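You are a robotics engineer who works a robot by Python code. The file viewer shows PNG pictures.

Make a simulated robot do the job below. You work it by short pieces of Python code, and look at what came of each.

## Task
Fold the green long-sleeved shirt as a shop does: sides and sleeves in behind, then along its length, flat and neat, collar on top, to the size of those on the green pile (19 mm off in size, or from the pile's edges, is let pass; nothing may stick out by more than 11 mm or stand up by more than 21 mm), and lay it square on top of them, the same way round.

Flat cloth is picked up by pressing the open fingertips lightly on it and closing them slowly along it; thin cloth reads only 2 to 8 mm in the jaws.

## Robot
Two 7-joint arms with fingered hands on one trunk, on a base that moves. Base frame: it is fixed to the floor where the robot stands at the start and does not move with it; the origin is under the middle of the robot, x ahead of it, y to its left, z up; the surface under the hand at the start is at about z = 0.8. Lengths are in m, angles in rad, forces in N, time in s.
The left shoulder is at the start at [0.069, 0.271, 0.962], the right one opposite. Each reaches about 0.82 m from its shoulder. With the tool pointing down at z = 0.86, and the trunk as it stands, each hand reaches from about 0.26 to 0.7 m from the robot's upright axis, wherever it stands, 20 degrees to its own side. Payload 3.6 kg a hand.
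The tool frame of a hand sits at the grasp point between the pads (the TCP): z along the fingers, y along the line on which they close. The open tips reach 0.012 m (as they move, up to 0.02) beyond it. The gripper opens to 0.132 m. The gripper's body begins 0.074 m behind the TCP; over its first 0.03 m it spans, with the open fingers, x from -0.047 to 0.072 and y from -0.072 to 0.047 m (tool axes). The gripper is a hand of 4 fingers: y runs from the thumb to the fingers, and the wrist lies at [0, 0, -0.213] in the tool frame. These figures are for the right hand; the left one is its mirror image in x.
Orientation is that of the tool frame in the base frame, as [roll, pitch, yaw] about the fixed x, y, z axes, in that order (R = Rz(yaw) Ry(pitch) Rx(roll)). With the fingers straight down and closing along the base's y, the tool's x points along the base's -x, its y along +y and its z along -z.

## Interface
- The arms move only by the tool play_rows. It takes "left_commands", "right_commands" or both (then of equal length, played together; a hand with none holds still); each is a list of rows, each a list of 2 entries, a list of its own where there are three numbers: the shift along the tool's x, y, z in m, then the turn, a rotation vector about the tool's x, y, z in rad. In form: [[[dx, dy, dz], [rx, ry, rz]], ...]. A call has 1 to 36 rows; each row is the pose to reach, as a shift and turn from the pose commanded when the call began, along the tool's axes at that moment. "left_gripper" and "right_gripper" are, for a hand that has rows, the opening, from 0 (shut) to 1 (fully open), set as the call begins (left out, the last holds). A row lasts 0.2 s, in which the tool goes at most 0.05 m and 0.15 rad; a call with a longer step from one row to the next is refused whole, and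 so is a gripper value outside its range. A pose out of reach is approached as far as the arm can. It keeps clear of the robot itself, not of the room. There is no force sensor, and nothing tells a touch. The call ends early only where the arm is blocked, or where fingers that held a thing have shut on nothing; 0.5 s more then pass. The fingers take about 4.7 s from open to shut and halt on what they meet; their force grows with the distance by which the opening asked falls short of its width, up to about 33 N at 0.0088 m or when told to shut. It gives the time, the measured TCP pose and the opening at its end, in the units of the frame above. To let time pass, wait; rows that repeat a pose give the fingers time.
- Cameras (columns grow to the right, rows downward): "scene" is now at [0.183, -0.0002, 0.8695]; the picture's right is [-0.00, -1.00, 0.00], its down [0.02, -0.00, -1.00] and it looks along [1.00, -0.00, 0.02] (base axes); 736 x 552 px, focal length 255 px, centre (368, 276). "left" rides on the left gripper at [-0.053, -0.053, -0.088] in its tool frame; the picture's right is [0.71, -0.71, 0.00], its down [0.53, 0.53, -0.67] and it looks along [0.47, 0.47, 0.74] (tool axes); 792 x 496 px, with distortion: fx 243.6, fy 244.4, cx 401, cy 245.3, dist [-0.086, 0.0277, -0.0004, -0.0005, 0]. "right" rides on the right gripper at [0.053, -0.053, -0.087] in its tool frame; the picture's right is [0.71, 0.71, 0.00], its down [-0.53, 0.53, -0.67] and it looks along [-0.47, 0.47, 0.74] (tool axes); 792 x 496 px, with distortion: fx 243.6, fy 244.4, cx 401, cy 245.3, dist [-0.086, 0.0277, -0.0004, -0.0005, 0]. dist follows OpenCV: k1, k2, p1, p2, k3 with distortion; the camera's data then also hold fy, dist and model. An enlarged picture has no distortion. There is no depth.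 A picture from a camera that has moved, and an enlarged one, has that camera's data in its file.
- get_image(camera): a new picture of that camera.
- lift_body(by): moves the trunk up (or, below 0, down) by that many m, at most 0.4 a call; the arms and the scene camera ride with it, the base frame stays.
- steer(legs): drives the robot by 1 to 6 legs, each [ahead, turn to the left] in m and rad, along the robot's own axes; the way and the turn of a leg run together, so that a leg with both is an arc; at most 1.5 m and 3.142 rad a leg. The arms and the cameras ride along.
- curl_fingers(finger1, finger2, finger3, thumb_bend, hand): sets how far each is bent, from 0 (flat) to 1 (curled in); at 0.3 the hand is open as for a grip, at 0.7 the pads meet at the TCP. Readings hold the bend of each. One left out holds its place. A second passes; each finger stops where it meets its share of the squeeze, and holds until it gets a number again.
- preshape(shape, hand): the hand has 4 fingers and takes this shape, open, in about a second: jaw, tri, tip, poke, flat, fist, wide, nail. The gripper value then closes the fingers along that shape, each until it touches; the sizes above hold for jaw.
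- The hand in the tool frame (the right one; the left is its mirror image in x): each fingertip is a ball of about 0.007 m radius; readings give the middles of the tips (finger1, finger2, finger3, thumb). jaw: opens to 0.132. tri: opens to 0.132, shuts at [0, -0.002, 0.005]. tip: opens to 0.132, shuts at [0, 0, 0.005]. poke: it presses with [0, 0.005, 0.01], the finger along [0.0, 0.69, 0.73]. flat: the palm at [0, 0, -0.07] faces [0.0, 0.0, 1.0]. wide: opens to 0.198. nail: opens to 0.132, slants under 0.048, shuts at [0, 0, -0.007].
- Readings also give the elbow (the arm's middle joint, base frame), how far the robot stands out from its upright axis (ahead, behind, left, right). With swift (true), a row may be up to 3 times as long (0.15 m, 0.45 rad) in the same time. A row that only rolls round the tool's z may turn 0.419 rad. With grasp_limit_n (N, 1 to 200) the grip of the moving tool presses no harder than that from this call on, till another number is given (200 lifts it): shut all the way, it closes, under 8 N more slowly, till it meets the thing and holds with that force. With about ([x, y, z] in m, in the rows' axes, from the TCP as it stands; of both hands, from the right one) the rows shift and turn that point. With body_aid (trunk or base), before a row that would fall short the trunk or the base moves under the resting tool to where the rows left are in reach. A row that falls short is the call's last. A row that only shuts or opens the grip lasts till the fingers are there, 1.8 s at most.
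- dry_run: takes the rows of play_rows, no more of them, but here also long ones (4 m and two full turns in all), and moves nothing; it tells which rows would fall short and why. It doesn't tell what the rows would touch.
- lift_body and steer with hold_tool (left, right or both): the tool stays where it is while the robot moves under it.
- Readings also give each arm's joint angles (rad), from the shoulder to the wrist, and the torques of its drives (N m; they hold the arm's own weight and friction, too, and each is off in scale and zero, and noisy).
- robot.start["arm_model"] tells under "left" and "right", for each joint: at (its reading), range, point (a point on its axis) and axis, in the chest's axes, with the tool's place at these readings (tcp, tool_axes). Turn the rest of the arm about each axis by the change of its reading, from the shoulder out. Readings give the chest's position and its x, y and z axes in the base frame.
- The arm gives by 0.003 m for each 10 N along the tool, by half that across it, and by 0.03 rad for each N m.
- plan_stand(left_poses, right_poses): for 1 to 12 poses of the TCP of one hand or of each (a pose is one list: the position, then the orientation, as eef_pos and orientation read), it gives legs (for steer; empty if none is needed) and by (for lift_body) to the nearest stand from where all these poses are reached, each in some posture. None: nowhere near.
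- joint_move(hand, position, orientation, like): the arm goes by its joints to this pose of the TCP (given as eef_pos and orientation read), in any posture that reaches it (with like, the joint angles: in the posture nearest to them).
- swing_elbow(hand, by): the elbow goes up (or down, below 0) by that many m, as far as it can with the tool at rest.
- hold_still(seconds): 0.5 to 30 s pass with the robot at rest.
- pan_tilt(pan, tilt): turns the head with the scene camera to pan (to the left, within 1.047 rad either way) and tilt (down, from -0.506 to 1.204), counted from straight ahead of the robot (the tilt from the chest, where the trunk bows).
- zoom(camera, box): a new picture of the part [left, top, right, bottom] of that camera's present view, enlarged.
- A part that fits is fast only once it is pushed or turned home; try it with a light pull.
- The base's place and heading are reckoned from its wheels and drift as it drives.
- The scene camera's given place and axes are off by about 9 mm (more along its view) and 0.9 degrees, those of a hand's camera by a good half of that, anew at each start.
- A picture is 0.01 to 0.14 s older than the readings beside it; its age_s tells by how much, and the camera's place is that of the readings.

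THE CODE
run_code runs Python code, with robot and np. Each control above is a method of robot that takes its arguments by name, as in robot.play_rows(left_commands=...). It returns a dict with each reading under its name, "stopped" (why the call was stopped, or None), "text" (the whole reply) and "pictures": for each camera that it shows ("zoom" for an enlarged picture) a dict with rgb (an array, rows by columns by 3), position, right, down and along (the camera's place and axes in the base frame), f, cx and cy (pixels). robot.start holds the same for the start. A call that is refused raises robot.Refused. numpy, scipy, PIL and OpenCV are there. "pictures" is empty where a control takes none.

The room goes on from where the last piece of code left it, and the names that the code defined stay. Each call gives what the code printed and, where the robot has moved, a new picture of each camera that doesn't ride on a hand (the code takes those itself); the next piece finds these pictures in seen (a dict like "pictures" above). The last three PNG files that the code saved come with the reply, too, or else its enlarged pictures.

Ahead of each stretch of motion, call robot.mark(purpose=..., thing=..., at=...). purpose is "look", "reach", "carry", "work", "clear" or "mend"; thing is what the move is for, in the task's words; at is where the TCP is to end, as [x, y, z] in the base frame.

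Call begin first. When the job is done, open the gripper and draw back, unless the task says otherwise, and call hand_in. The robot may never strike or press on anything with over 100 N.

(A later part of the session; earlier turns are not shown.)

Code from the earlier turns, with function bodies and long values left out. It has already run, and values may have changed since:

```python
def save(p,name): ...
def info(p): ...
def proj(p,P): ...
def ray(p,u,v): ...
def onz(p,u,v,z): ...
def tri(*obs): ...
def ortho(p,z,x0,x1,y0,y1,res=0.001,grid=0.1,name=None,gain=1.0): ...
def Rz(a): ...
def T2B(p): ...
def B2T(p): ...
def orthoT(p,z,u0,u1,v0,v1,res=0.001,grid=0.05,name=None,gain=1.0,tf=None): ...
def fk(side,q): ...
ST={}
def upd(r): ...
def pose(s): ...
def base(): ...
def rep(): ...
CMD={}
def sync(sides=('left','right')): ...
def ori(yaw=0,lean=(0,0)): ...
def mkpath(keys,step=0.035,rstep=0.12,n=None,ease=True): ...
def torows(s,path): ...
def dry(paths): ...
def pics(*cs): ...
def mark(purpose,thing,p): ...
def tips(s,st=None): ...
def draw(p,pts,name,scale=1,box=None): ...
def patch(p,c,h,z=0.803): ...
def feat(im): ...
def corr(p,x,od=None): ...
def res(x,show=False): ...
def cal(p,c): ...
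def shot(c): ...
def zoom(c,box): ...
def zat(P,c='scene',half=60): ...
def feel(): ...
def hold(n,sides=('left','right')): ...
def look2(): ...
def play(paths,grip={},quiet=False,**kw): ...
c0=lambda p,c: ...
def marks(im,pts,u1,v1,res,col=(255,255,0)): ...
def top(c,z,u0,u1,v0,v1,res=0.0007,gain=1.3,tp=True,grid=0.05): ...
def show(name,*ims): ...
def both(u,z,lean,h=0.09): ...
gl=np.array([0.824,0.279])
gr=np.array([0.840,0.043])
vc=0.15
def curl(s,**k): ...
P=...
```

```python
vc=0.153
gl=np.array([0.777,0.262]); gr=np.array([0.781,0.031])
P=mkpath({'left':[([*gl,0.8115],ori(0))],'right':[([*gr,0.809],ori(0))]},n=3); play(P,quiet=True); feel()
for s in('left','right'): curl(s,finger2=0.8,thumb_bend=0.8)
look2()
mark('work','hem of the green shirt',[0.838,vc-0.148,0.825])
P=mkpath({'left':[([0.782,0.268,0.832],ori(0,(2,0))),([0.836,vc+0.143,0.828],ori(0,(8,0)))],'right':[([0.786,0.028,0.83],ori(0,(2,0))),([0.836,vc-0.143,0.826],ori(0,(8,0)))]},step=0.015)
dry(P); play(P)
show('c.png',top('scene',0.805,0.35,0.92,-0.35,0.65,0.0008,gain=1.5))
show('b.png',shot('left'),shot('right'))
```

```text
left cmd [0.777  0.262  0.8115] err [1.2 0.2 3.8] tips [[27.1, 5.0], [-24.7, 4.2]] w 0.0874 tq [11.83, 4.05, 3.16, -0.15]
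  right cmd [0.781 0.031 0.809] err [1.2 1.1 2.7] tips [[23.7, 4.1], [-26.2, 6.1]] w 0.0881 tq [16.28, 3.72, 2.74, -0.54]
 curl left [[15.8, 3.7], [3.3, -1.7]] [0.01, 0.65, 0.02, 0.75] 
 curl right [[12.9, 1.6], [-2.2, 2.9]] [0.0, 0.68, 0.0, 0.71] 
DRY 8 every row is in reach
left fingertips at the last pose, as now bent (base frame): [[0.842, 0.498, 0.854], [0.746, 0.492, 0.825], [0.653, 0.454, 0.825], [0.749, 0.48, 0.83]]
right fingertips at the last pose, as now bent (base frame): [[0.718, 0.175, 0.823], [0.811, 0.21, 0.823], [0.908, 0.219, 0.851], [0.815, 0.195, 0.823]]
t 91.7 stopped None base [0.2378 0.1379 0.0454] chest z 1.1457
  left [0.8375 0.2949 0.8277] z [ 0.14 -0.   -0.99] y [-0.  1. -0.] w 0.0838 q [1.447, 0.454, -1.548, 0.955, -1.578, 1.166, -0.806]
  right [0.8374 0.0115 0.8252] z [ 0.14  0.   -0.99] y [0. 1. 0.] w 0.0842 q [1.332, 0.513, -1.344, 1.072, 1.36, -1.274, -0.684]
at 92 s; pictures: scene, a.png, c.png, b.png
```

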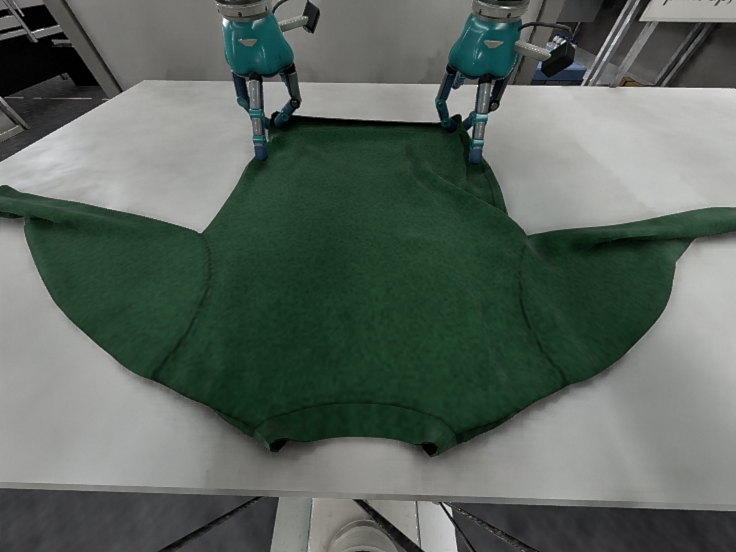

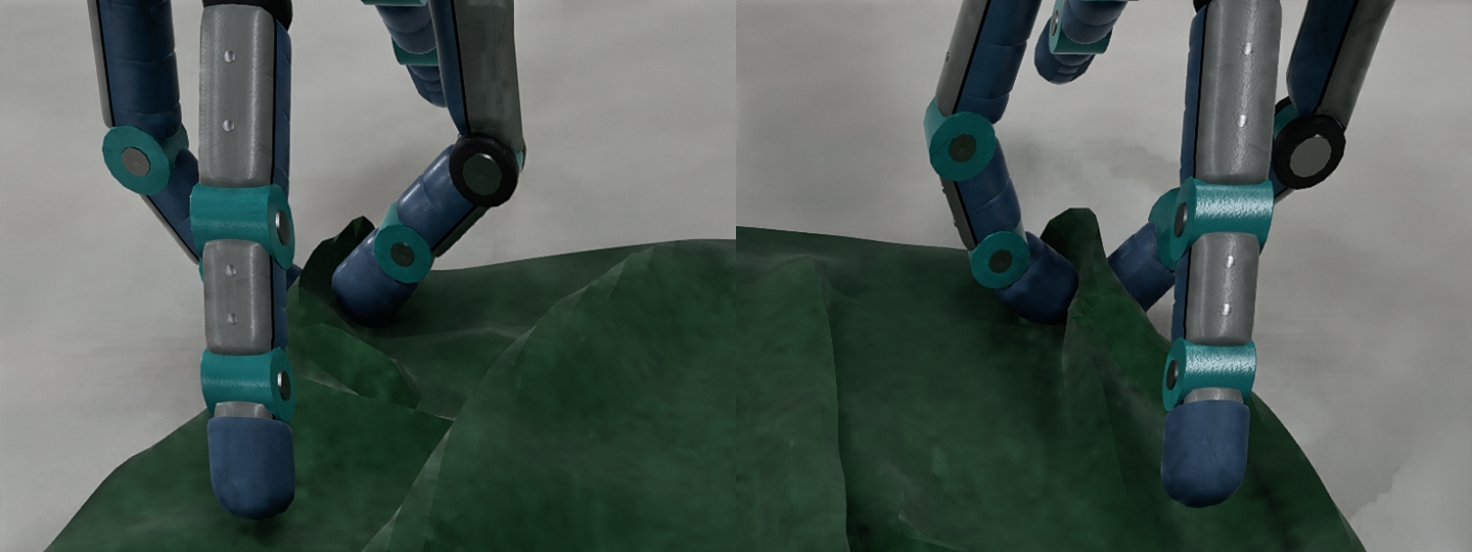

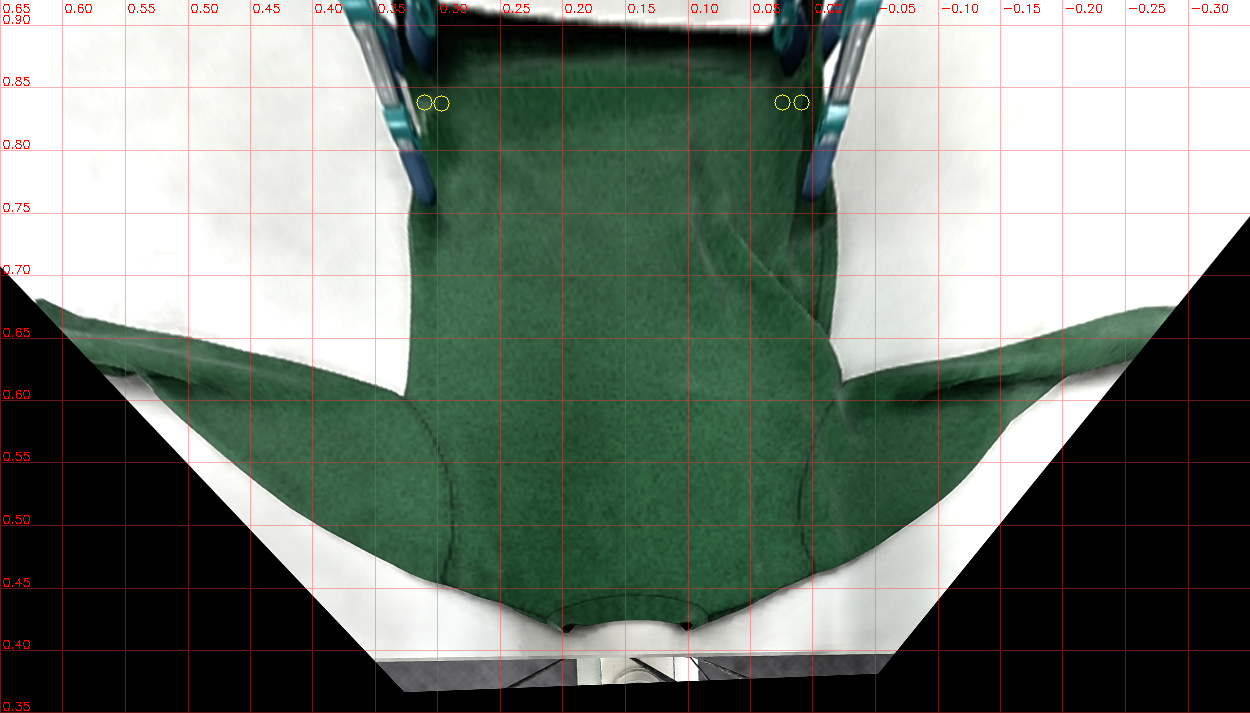

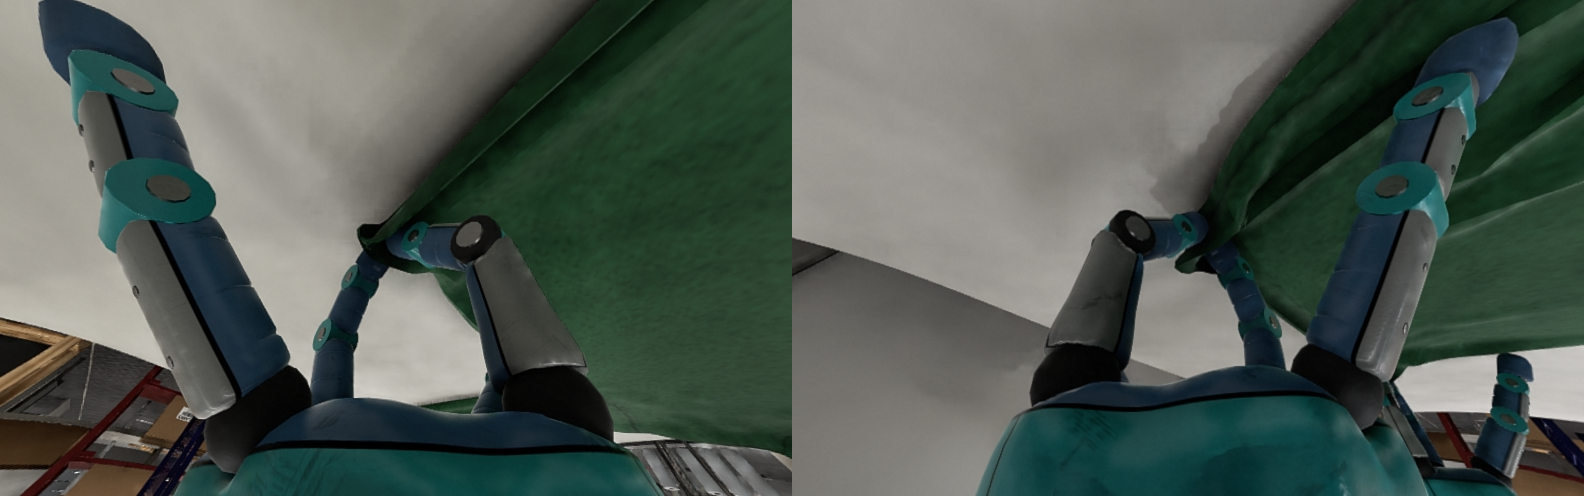

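```python
P=mkpath({'left':[([0.836,vc+0.143,0.819],ori(0,(4,0)))],'right':[([0.836,vc-0.143,0.817],ori(0,(4,0)))]},n=2); dry(P); play(P,quiet=True)
mark('clear','hem of the green shirt',[0.82,vc-0.2,0.87])
for s in('left','right'): curl(s,finger2=0.585,thumb_bend=0.585)
mark('reach','cuffs of the green shirt',[0.655,-0.29,0.81])
P=mkpath({'left':[([0.832,vc+0.16,0.855],ori(0,(4,0))),([0.72,0.53,0.885],ori(55)),([0.655,0.595,0.86],ori(72))],'right':[([0.832,vc-0.16,0.855],ori(0,(4,0))),([0.72,-0.22,0.895],ori(-50)),([0.66,-0.275,0.90],ori(-60))]},step=0.04)
dry(P); play(P)
show('c.png',top('scene',0.805,0.35,0.92,-0.35,0.65,0.0008,gain=1.5))
show('b.png',top('left',0.805,0.55,0.76,0.47,0.70,0.0004,gain=1.6),top('right',0.805,0.55,0.76,-0.40,-0.17,0.0004,gain=1.6))
show('a.png',shot('left'),shot('right'))
```

```text
DRY 2 every row is in reach
left fingertips at the last pose, as now bent (base frame): [[0.844, 0.499, 0.838], [0.746, 0.492, 0.816], [0.653, 0.454, 0.823], [0.749, 0.479, 0.82]]
right fingertips at the last pose, as now bent (base frame): [[0.718, 0.175, 0.82], [0.811, 0.209, 0.813], [0.909, 0.219, 0.835], [0.815, 0.194, 0.814]]
 curl left [[26.0, 4.7], [-27.1, 5.3]] [0.01, 0.59, 0.02, 0.58] 
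 curl right [[26.7, 5.7], [-27.2, 5.5]] [0.0, 0.58, 0.0, 0.58] 
DRY 14 every row is in reach
left fingertips at the last pose, as now bent (base frame): [[0.514, 0.825, 0.872], [0.48, 0.729, 0.854], [0.497, 0.629, 0.87], [0.532, 0.725, 0.855]]
right fingertips at the last pose, as now bent (base frame): [[0.639, -0.048, 0.91], [0.725, -0.102, 0.894], [0.773, -0.192, 0.911], [0.686, -0.137, 0.894]]
t 97.8 stopped None base [0.2379 0.1379 0.0454] chest z 1.1486
  left [0.6553 0.5953 0.8606] z [ 0.01  0.   -1.  ] y [-0.95  0.31 -0.01] w 0.0881 q [1.271, 1.445, -1.571, 1.749, -1.501, 1.131, 0.192]
  right [ 0.6606 -0.274   0.8994] z [ 0.  0. -1.] y [0.87 0.49 0.  ] w 0.0881 q [1.045, 1.538, -1.192, 1.927, 1.597, -1.304, 0.155]
at 98 s; pictures: scene, c.png, b.png, a.png
```

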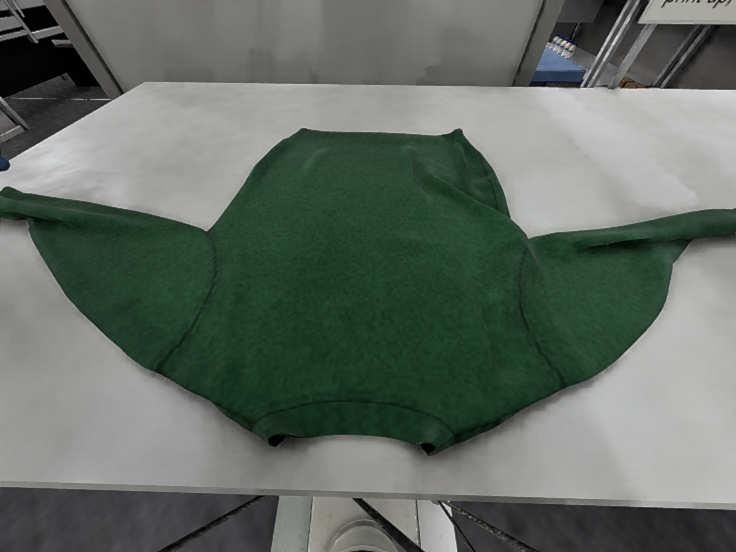

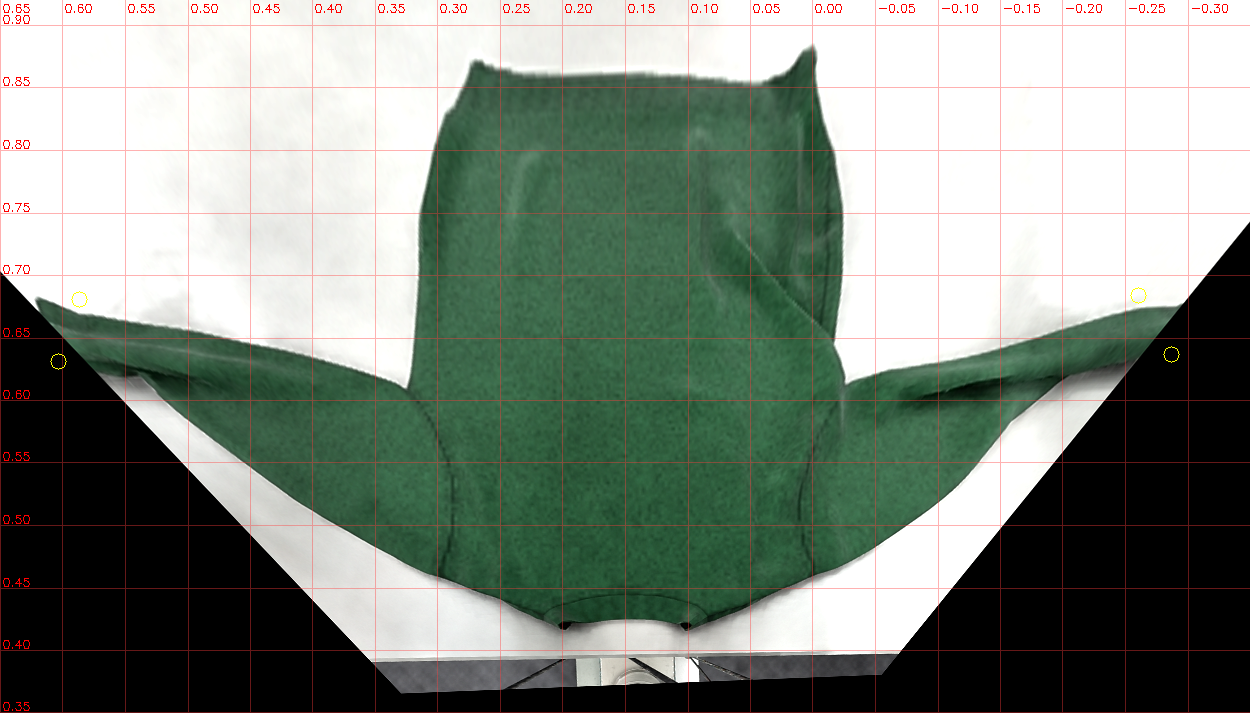

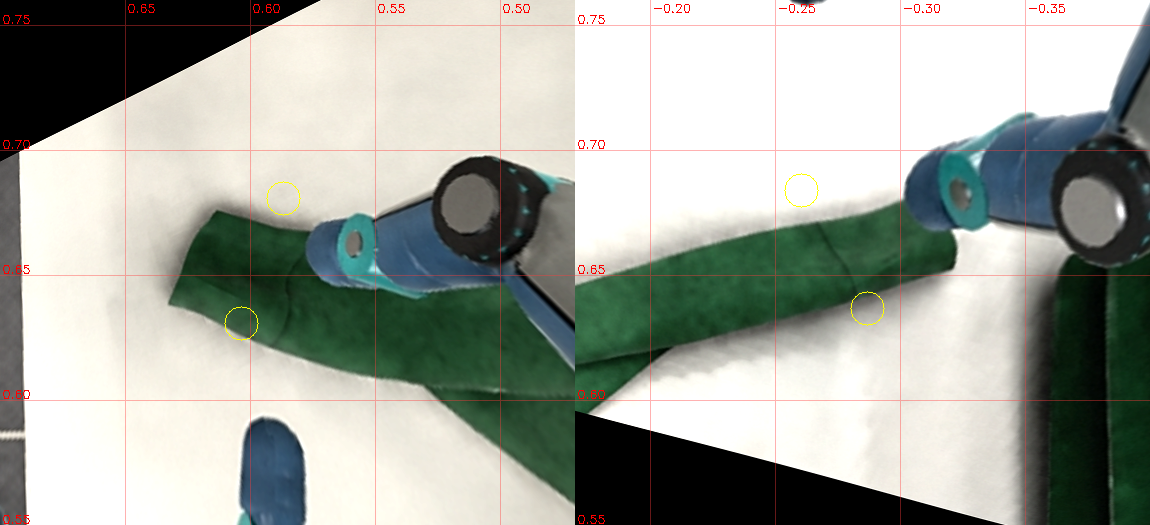

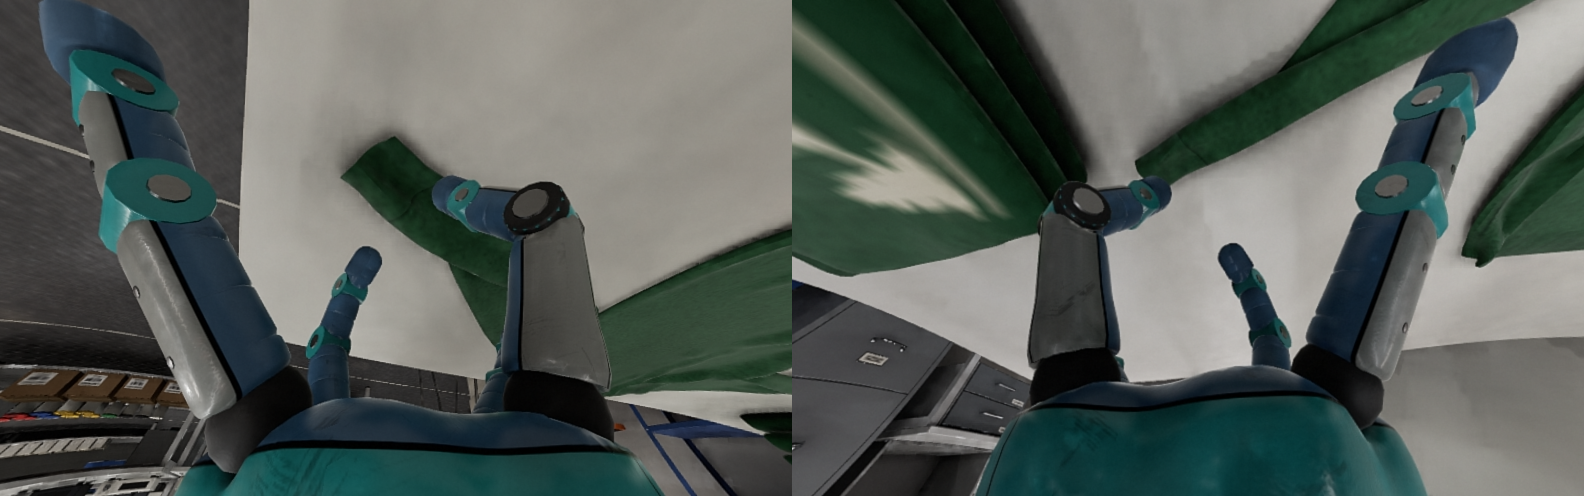

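```python
vc=0.15
P=mkpath({'left':[([0.651,0.602,0.835],ori(74)),([0.650,0.603,0.8115],ori(74))],'right':[([0.660,-0.293,0.835],ori(-62)),([0.660,-0.294,0.809],ori(-62))]},n=6); play(P,quiet=True); feel()
for s in('left','right'): curl(s,finger2=0.8,thumb_bend=0.8)
mark('work','left sleeve of the green shirt',[0.765,0.10,0.835])
P=mkpath({'left':[([0.655,0.59,0.85],ori(74)),([0.665,0.53,0.93],ori(80)),([0.695,0.38,1.01],ori(92,(3,-2))),([0.74,0.22,0.965],ori(105,(7,-5))),([0.765,0.10,0.838],ori(115,(9,-6)))]},step=0.035)
dry(P); play(P)
show('c.png',top('scene',0.808,0.35,0.92,-0.35,0.65,0.0008,gain=1.5))
show('a.png',shot('left'),shot('right'))
```

```text
left cmd [0.65   0.603  0.8115] err [ 1.  -0.5  2.4] tips [[26.0, 4.7], [-25.9, 4.8]] w 0.0878 tq [7.94, 6.02, 4.14, -1.17]
  right cmd [ 0.66  -0.294  0.809] err [0.5 0.6 2.1] tips [[26.7, 5.7], [-27.2, 5.5]] w 0.0881 tq [9.68, 6.93, 2.85, -0.44]
 curl left [[8.6, -0.3], [-13.1, 7.2]] [0.01, 0.71, 0.02, 0.68] 
 curl right [[9.7, -0.3], [-13.1, 7.7]] [0.0, 0.7, 0.0, 0.69] 
DRY 21 every row is in reach
left fingertips at the last pose, as now bent (base frame): [[0.663, 0.347, 0.833], [0.718, 0.265, 0.837], [0.782, 0.194, 0.864], [0.736, 0.277, 0.832]]
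t 107.0 stopped None base [0.2378 0.1379 0.0454] chest z 1.1453
  left [0.7669 0.101  0.8373] z [ 0.16 -0.1  -0.98] y [-0.9  -0.43 -0.1 ] w 0.0855 q [1.564, 0.143, -1.588, 0.988, -1.576, 1.105, 1.566]
  right [ 0.6597 -0.2939  0.8126] z [-0. -0. -1.] y [ 0.88  0.47 -0.01] w 0.0855 q [0.932, 1.452, -1.286, 1.81, 1.491, -1.141, 0.141]
at 107 s; pictures: scene, c.png, a.png
```

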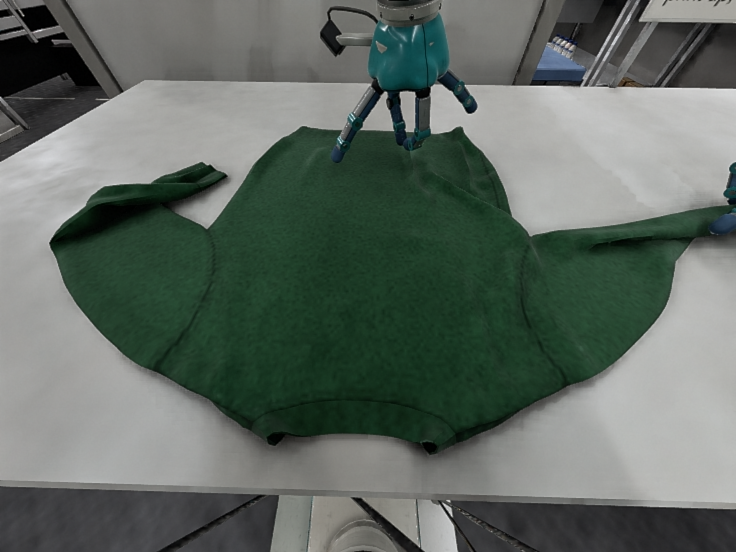

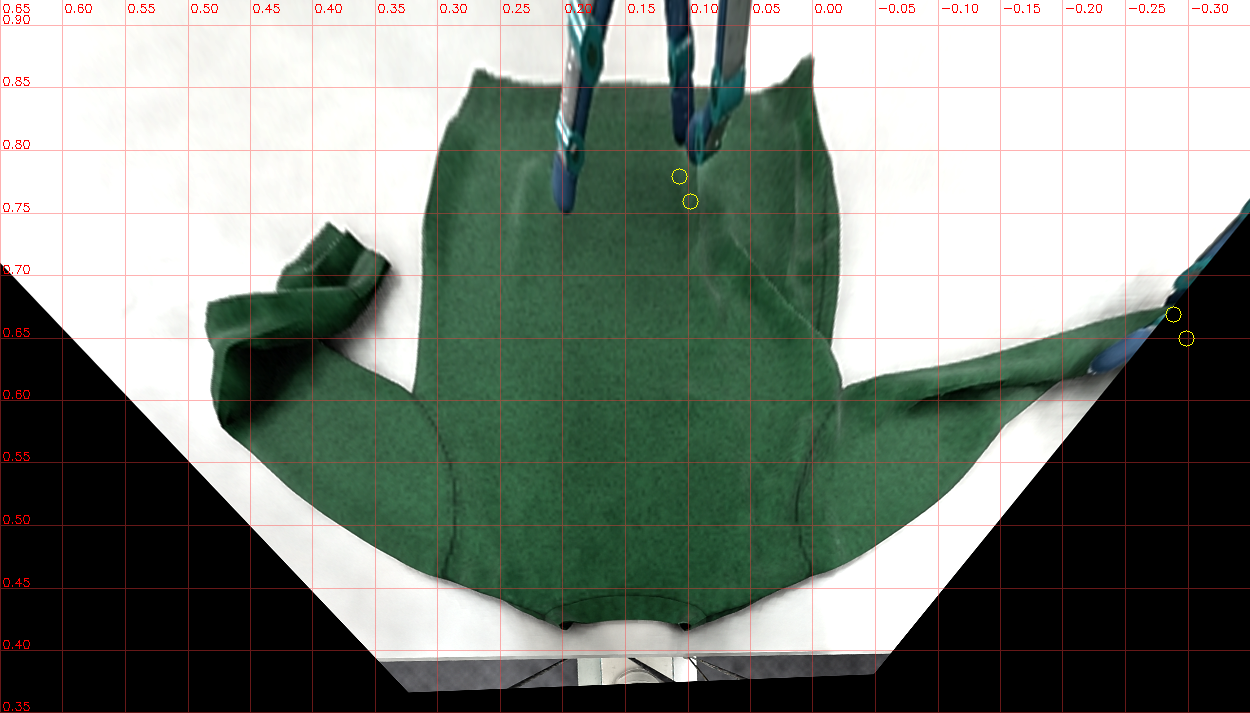

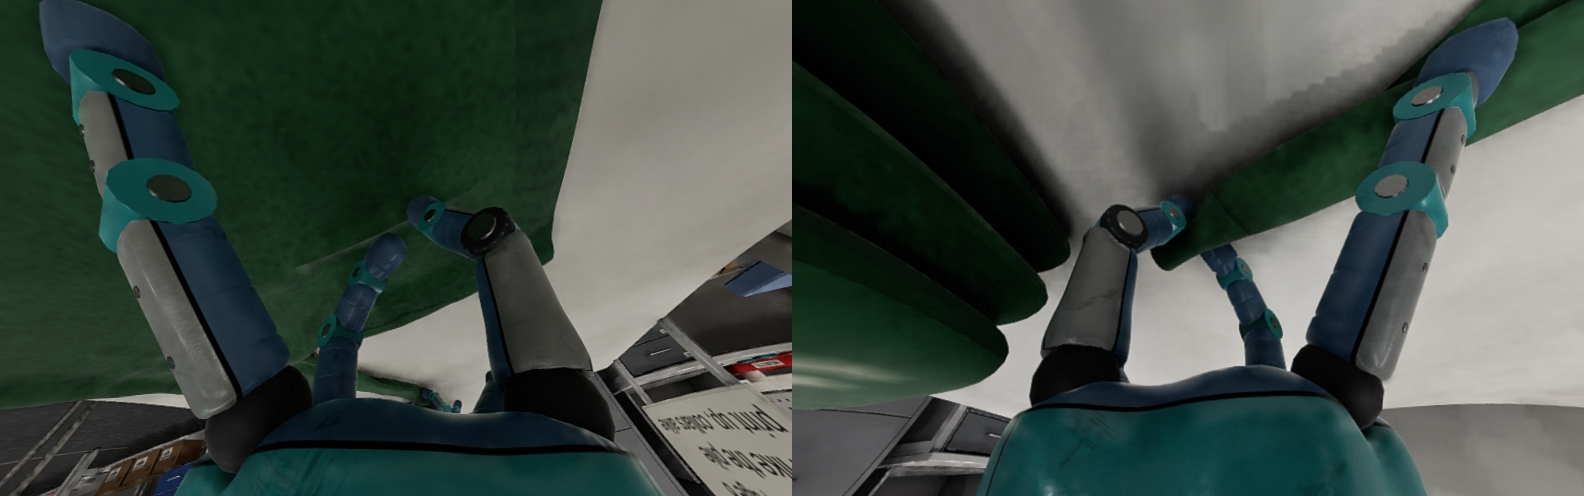

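```python
mark('mend','left sleeve of the green shirt',[0.72,0.385,0.87])
P=mkpath({'left':[([0.75,0.18,0.885],ori(95,(5,-3))),([0.715,0.385,0.88],ori(45))],'right':[([0.660,-0.294,0.813],ori(-62)),([0.660,-0.294,0.813],ori(-62))]},step=0.04)
play(P,quiet=True)
curl('right',finger2=0.8,thumb_bend=0.8); curl('left',finger2=0.585,thumb_bend=0.585)
z=zat([0.68,0.41,0.81],half=85)
show('b.png',np.clip(z['rgb']*1.6,0,255).astype(np.uint8),top('left',0.81,0.58,0.801,0.28,0.52,0.0004,gain=1.6)[:552])
show('a.png',shot('left'),shot('right'))
```

```text
curl right [[4.8, 0.1], [-8.5, 4.8]] [0.0, 0.73, 0.0, 0.69] 
 curl left [[25.7, 5.2], [-25.7, 4.8]] [0.01, 0.59, 0.02, 0.58]
at 113 s; pictures: scene, b.png, a.png
```

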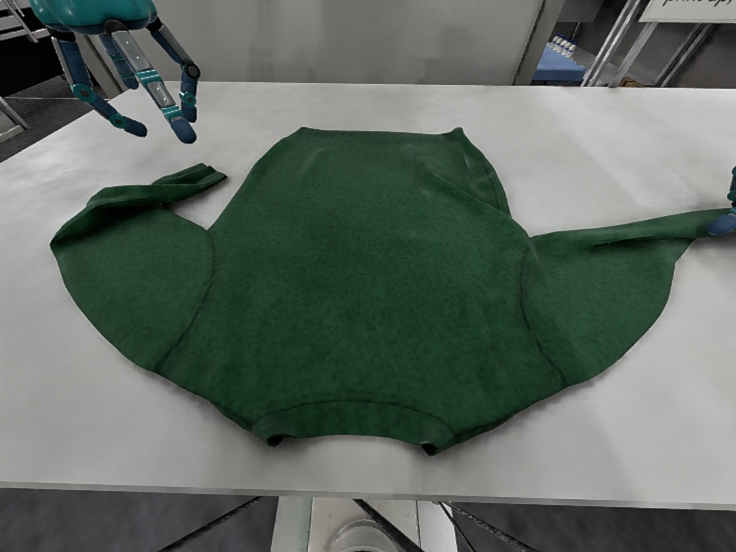

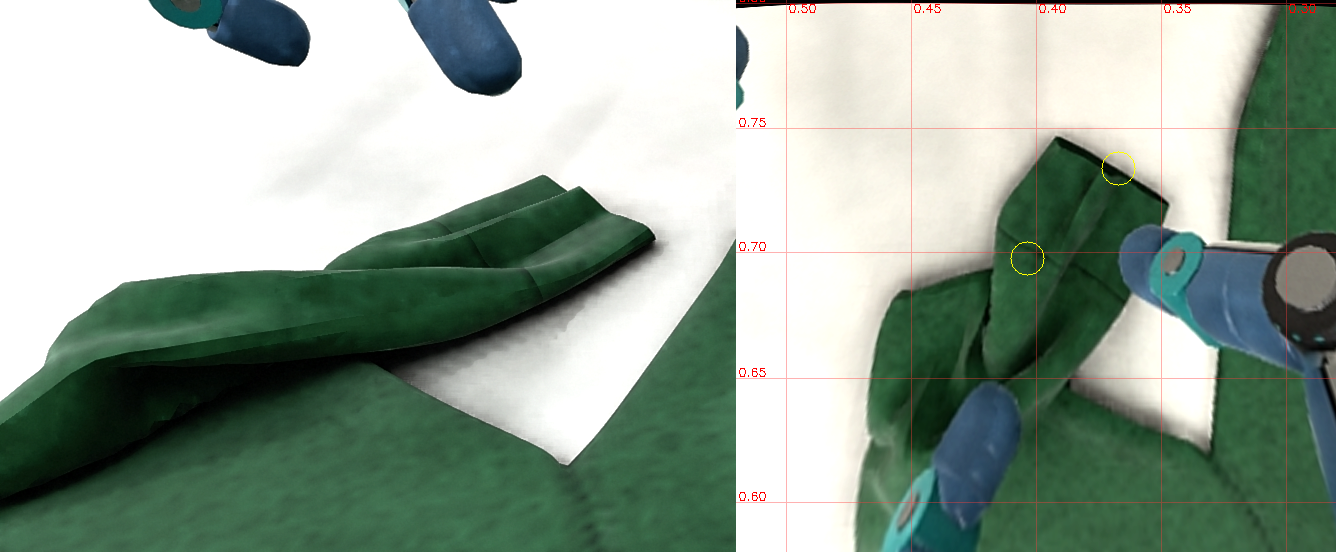

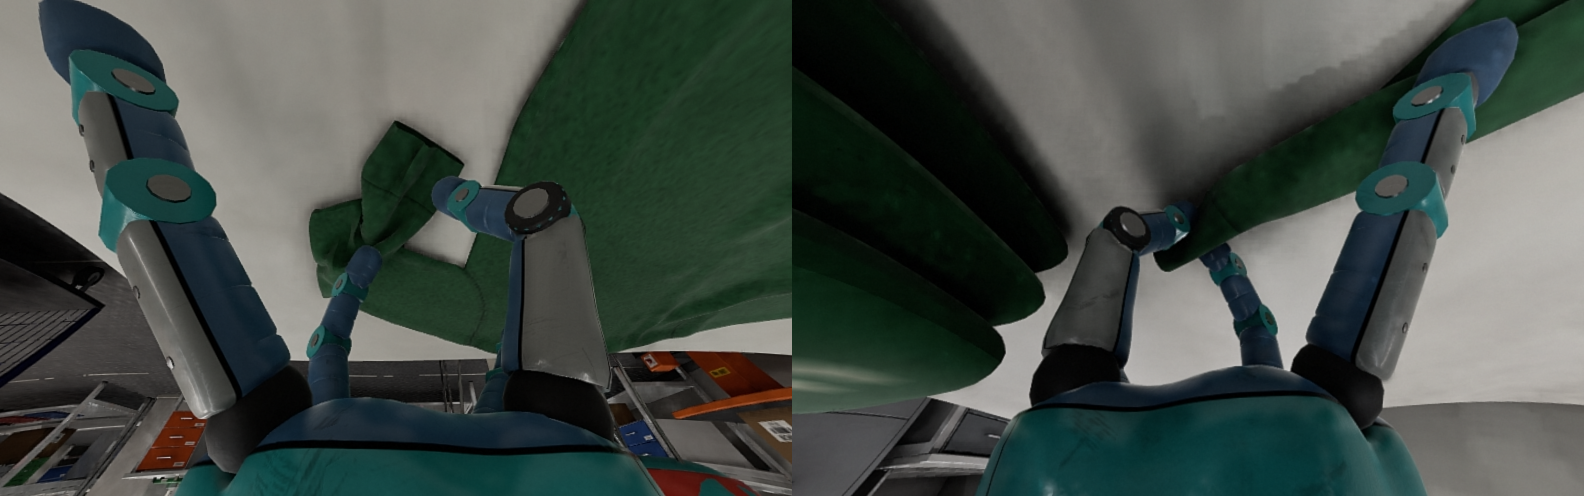

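```python
def gap(s):
    f=np.array(ST[s+'_fingertips']); return np.linalg.norm(f[1]-f[3])
def pinch(*sides,up=0.003):
    for s in sides: curl(s,finger2=0.8,thumb_bend=0.8)
    for k in range(2):
        bad=[s for s in sides if gap(s)>0.0175]
        if not bad: break
        play({s:[(CMD[s][0]+[0,0,up],CMD[s][1])] for s in bad},quiet=True)
        for s in bad: curl(s,finger2=0.8,thumb_bend=0.8)
    print('gaps',[round(gap(s),4) for s in sides])
P=mkpath({'left':[([0.714,0.381,0.85],ori(-25)),([0.714,0.381,0.812],ori(-31))]},rstep=0.14); play(P,quiet=True); feel()
pinch('left')
if gap('left')<0.0175:
    mark('work','left sleeve of the green shirt',[0.765,0.092,0.835])
    P=mkpath({'left':[([0.716,0.372,0.85],ori(-32)),([0.73,0.28,0.90],ori(-45,(3,-2))),([0.75,0.18,0.885],ori(-53,(6,-4))),([0.765,0.092,0.836],ori(-56,(9,-6)))]},step=0.028)
    dry(P); play(P)
show('c.png',top('scene',0.808,0.35,0.92,-0.35,0.65,0.0008,gain=1.5))
show('a.png',shot('left'),shot('right'))
```

```text
left cmd [0.714 0.381 0.812] err [1.6 0.1 2.9] tips [[25.0, 5.1], [-25.7, 4.8]] w 0.0878 tq [10.44, 3.21, 3.77, 0.07]
  right cmd [ 0.66  -0.294  0.813] err [ 0.3  0.2 -0.4] tips [[4.8, 0.1], [-8.5, 4.8]] w 0.0851 tq [11.95, 7.24, 4.13, -0.47]
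 curl left [[12.6, 3.0], [-2.8, 2.7]] [0.01, 0.69, 0.02, 0.71] 
gaps [np.float64(0.0154)]
DRY 14 every row is in reach
left fingertips at the last pose, as now bent (base frame): [[0.794, 0.197, 0.864], [0.735, 0.271, 0.833], [0.654, 0.329, 0.829], [0.725, 0.26, 0.833]]
t 119.6 stopped None base [0.2378 0.1379 0.0454] chest z 1.1473
  left [0.7662 0.0918 0.8348] z [ 0.16 -0.11 -0.98] y [0.82 0.56 0.07] w 0.0842 q [1.531, 0.11, -1.532, 0.949, -1.63, 1.134, -1.426]
  right [ 0.6605 -0.2938  0.8124] z [-0.  0. -1.] y [ 0.88  0.47 -0.  ] w 0.0851 q [0.929, 1.449, -1.288, 1.808, 1.489, -1.134, 0.141]
at 120 s; pictures: scene, c.png, a.png
```

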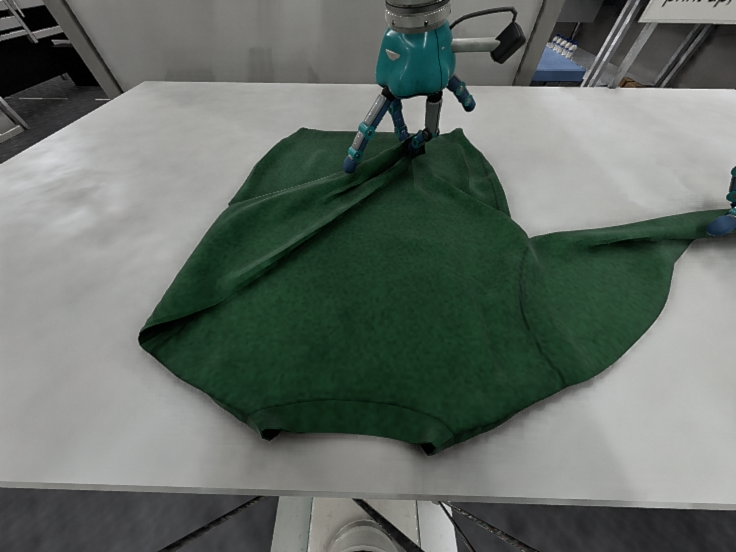

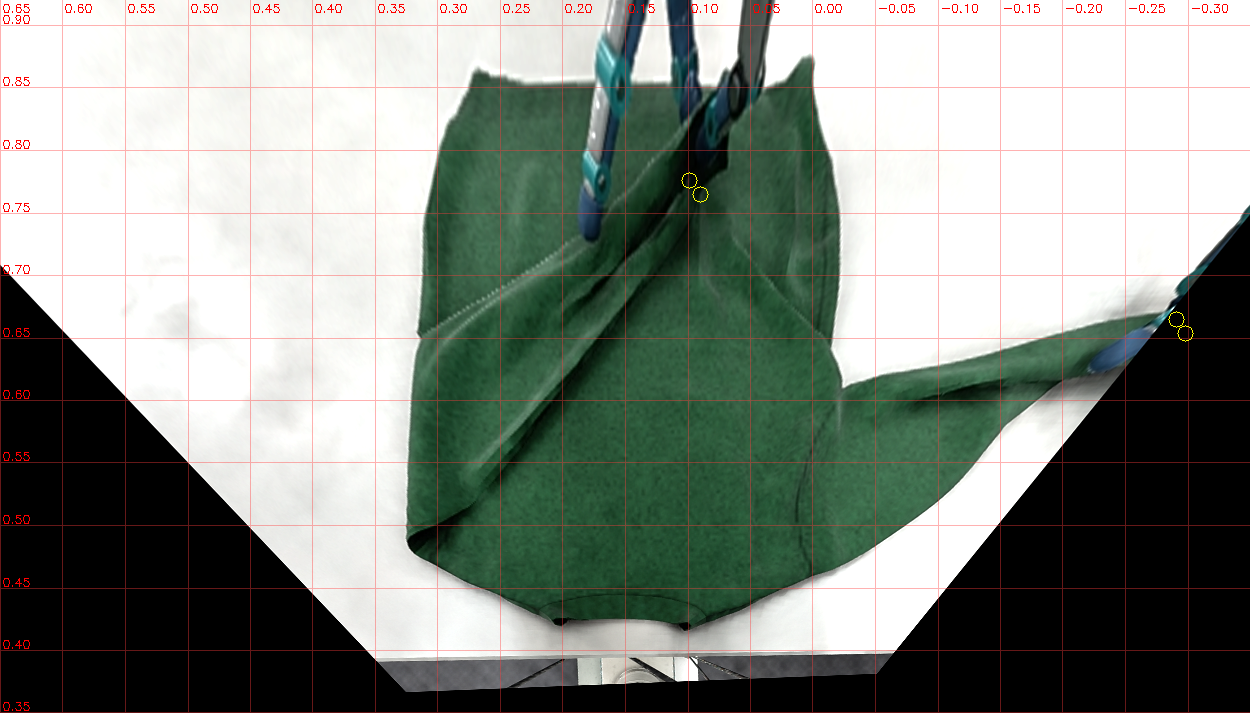

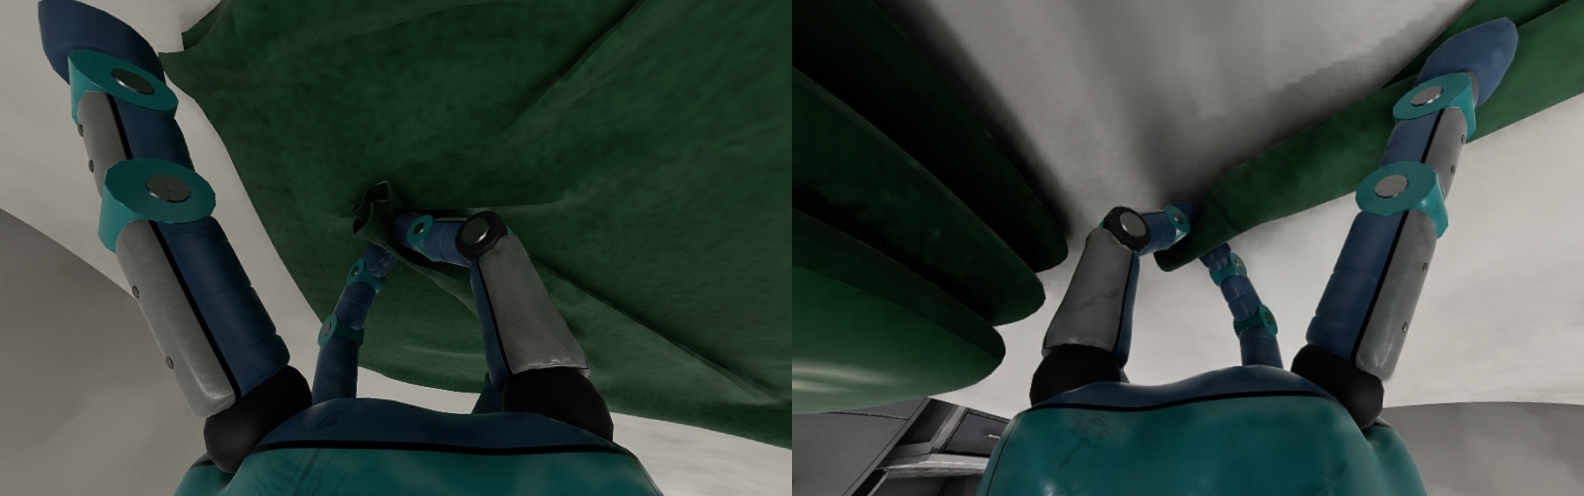

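```python
play(mkpath({'left':[([0.766,0.092,0.829],ori(-56,(6,-4)))]},n=1),quiet=True)
mark('clear','left sleeve of the green shirt',[0.66,0.42,0.93])
curl('left',finger2=0.585,thumb_bend=0.585)
P=mkpath({'left':[([0.766,0.097,0.875],ori(-54,(6,-4))),([0.66,0.42,0.93],ori(-10))]},step=0.045); play(P,quiet=True)
mark('work','right sleeve of the green shirt',[0.765,0.195,0.84])
P=mkpath({'right':[([0.663,-0.283,0.86],ori(-60)),([0.68,-0.20,0.94],ori(-32)),([0.71,-0.06,0.965],ori(8,(2,1))),([0.745,0.09,0.915],ori(42,(6,4))),([0.765,0.195,0.842],ori(55,(8,6)))]},step=0.032)
dry(P); play(P); print(gap('right'))
show('c.png',top('scene',0.808,0.35,0.92,-0.15,0.45,0.0007,gain=1.5))
show('a.png',shot('left'),shot('right'))
```

```text
curl left [[27.1, 4.8], [-25.9, 5.7]] [0.01, 0.58, 0.02, 0.58] 
DRY 23 every row is in reach
right fingertips at the last pose, as now bent (base frame): [[0.666, 0.271, 0.836], [0.699, 0.364, 0.841], [0.739, 0.451, 0.87], [0.712, 0.359, 0.837]]
t 129.6 stopped None base [0.2378 0.1379 0.0454] chest z 1.1454
  left [0.6602 0.4201 0.9297] z [ 0. -0. -1.] y [ 0.17  0.99 -0.  ] w 0.0881 q [1.531, 1.19, -1.538, 1.948, -1.471, 1.304, -0.738]
  right [0.7672 0.1949 0.8413] z [ 0.14  0.1  -0.98] y [-0.81  0.58 -0.06] w 0.0851 q [1.438, 0.188, -1.36, 1.04, 1.349, -1.262, -1.337]
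0.014074444926887881
at 130 s; pictures: scene, c.png, a.png
```

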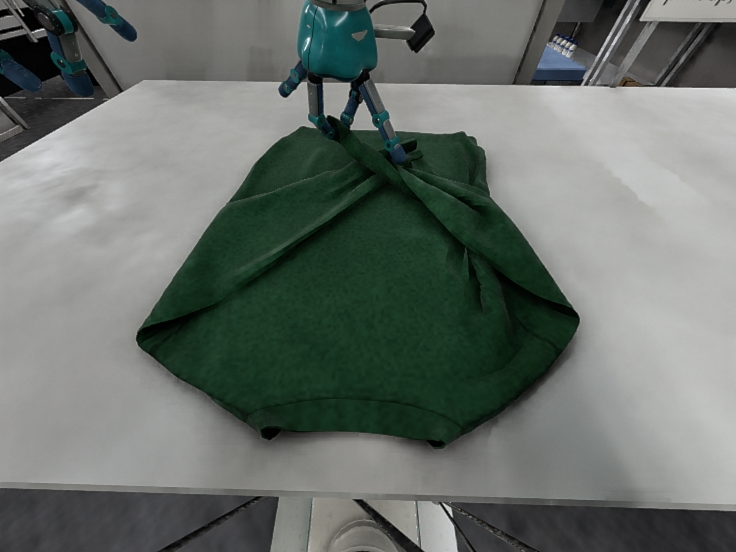

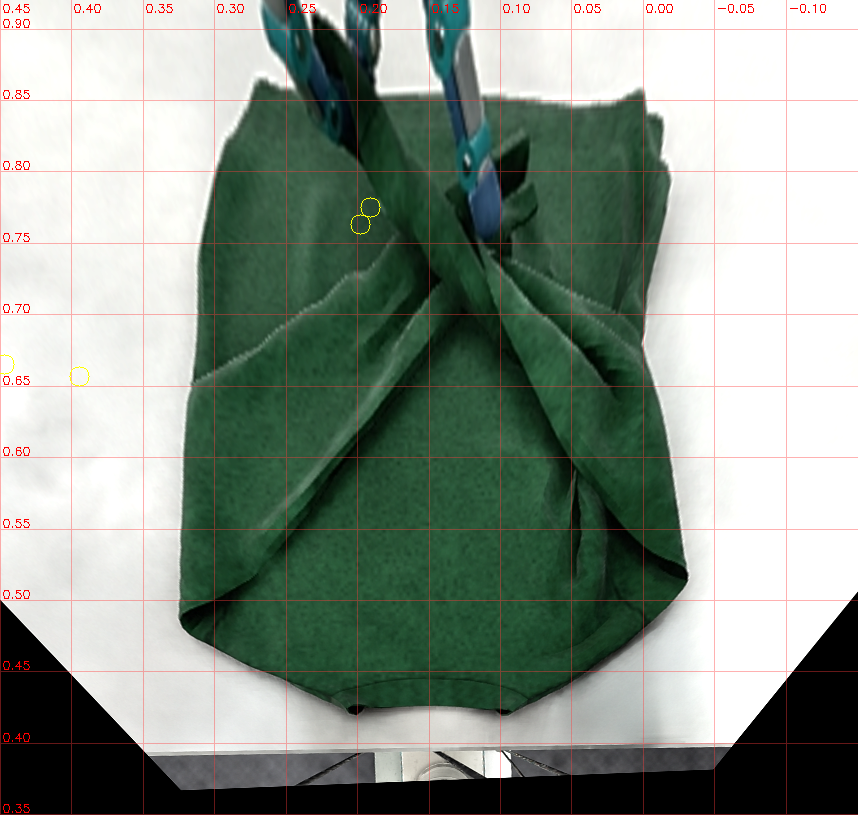

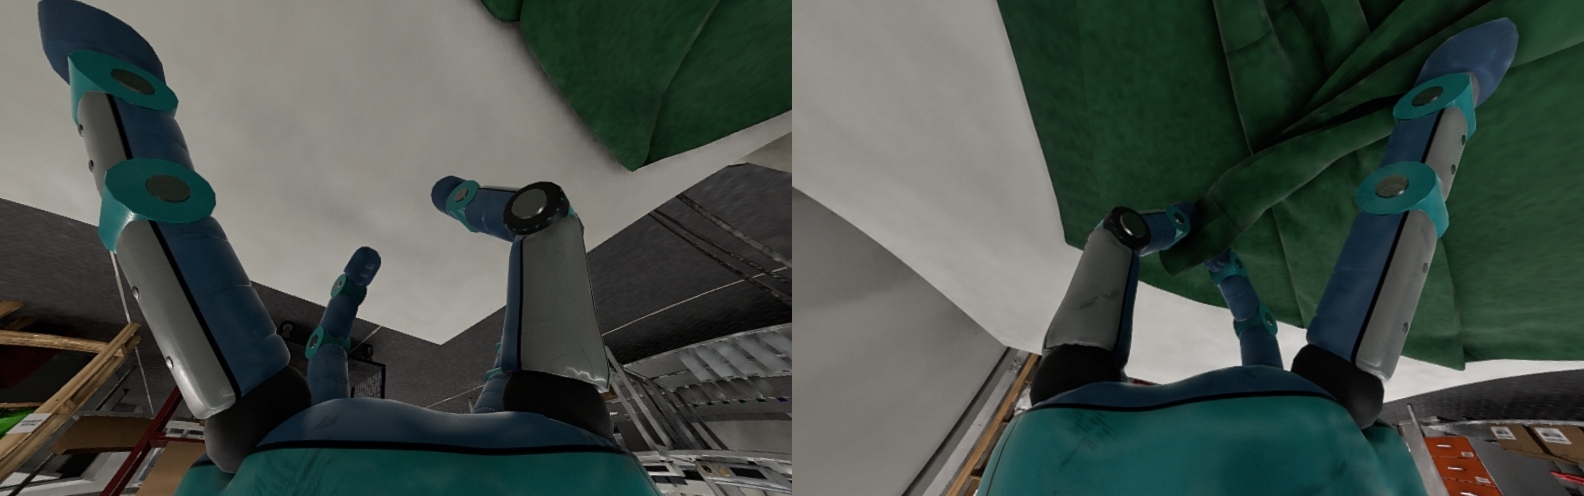

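```python
play(mkpath({'right':[([0.780,0.183,0.833],ori(52,(7,5)))]},n=2),quiet=True)
mark('clear','right sleeve of the green shirt',[0.78,0.18,0.89])
curl('right',finger2=0.585,thumb_bend=0.585)
play(mkpath({'right':[([0.776,0.178,0.895],ori(45,(6,4)))]},n=3),quiet=True)
def xf(b,p,R):
    """pose (p,R) seen from stand b, re-expressed for the present stand"""
    c=base(); M=Rz(c[2]-b[2]); return M@(np.array(p,float)-[b[0],b[1],0])+[c[0],c[1],0], M@R
def tryseq(b,seq):
    a={s+'_commands':torows(s,[xf(b,p,R) for p,R in k]) for s,k in seq.items()}
    try: t=robot.dry_run(**a)['text']
    except Exception as e: t=str(e)
    return ' | '.join(l for l in t.split('\n') if 'fingertips' not in l)
for h in (15,25,35,45):
  for un in (0.52,0.55):
    b=[0.238,0.138,np.radians(h)]
    seq={'left':[([un,0.33,0.90],ori(0)),([un,0.305,0.81],ori(0)),([un,0.25,0.86],ori(0)),([un,0.195,0.83],ori(0))],
         'right':[([0.83,0.27,0.90],ori(0)),([0.835,0.275,0.81],ori(0)),([0.835,0.25,0.85],ori(0)),([0.835,0.205,0.825],ori(0,(0,15)))]}
    print(h,un,tryseq(b,seq)[:420])
show('c.png',top('scene',0.808,0.35,0.92,-0.15,0.45,0.0007,gain=1.5))
z=zoom('right',[330,230,700,460]); show('a.png',np.clip(z['rgb']*1.6,0,255).astype(np.uint8))
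```

```text
curl right [[26.8, 5.4], [-25.7, 6.5]] [0.0, 0.58, 0.0, 0.59] 
15 0.52 right hand would fall short: row 1, 2, 3 (row 1: the arm would meet the robot's body; short by 0.016 m and 0.192 rad; another posture of the arm reaches the last pose; with body_aid the robot looks for a place from which the rows are in reach)
15 0.55 right hand would fall short: row 1, 2, 3 (row 1: the arm would meet the robot's body; short by 0.016 m and 0.192 rad; another posture of the arm reaches the last pose; with body_aid the robot looks for a place from which the rows are in reach)
25 0.52 every row is in reach
25 0.55 every row is in reach
35 0.52 every row is in reach
35 0.55 every row is in reach
45 0.52 left hand would fall short: row 4 (row 4: the arm would meet the robot's body; short by 0.042 m and 0.0 rad; the last pose is in reach with the trunk moved by -0.4 m; with body_aid the robot looks for a place from which the rows are in reach)
45 0.55 left hand would fall short: row 3, 4 (row 3: the arm would meet the robot's body; short by 0.006 m and 0.0 rad; the last pose is in reach with the trunk moved by -0.4 m; with body_aid the robot looks for a place from which the rows are in reach)
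at 133 s; pictures: scene, c.png, a.png
```

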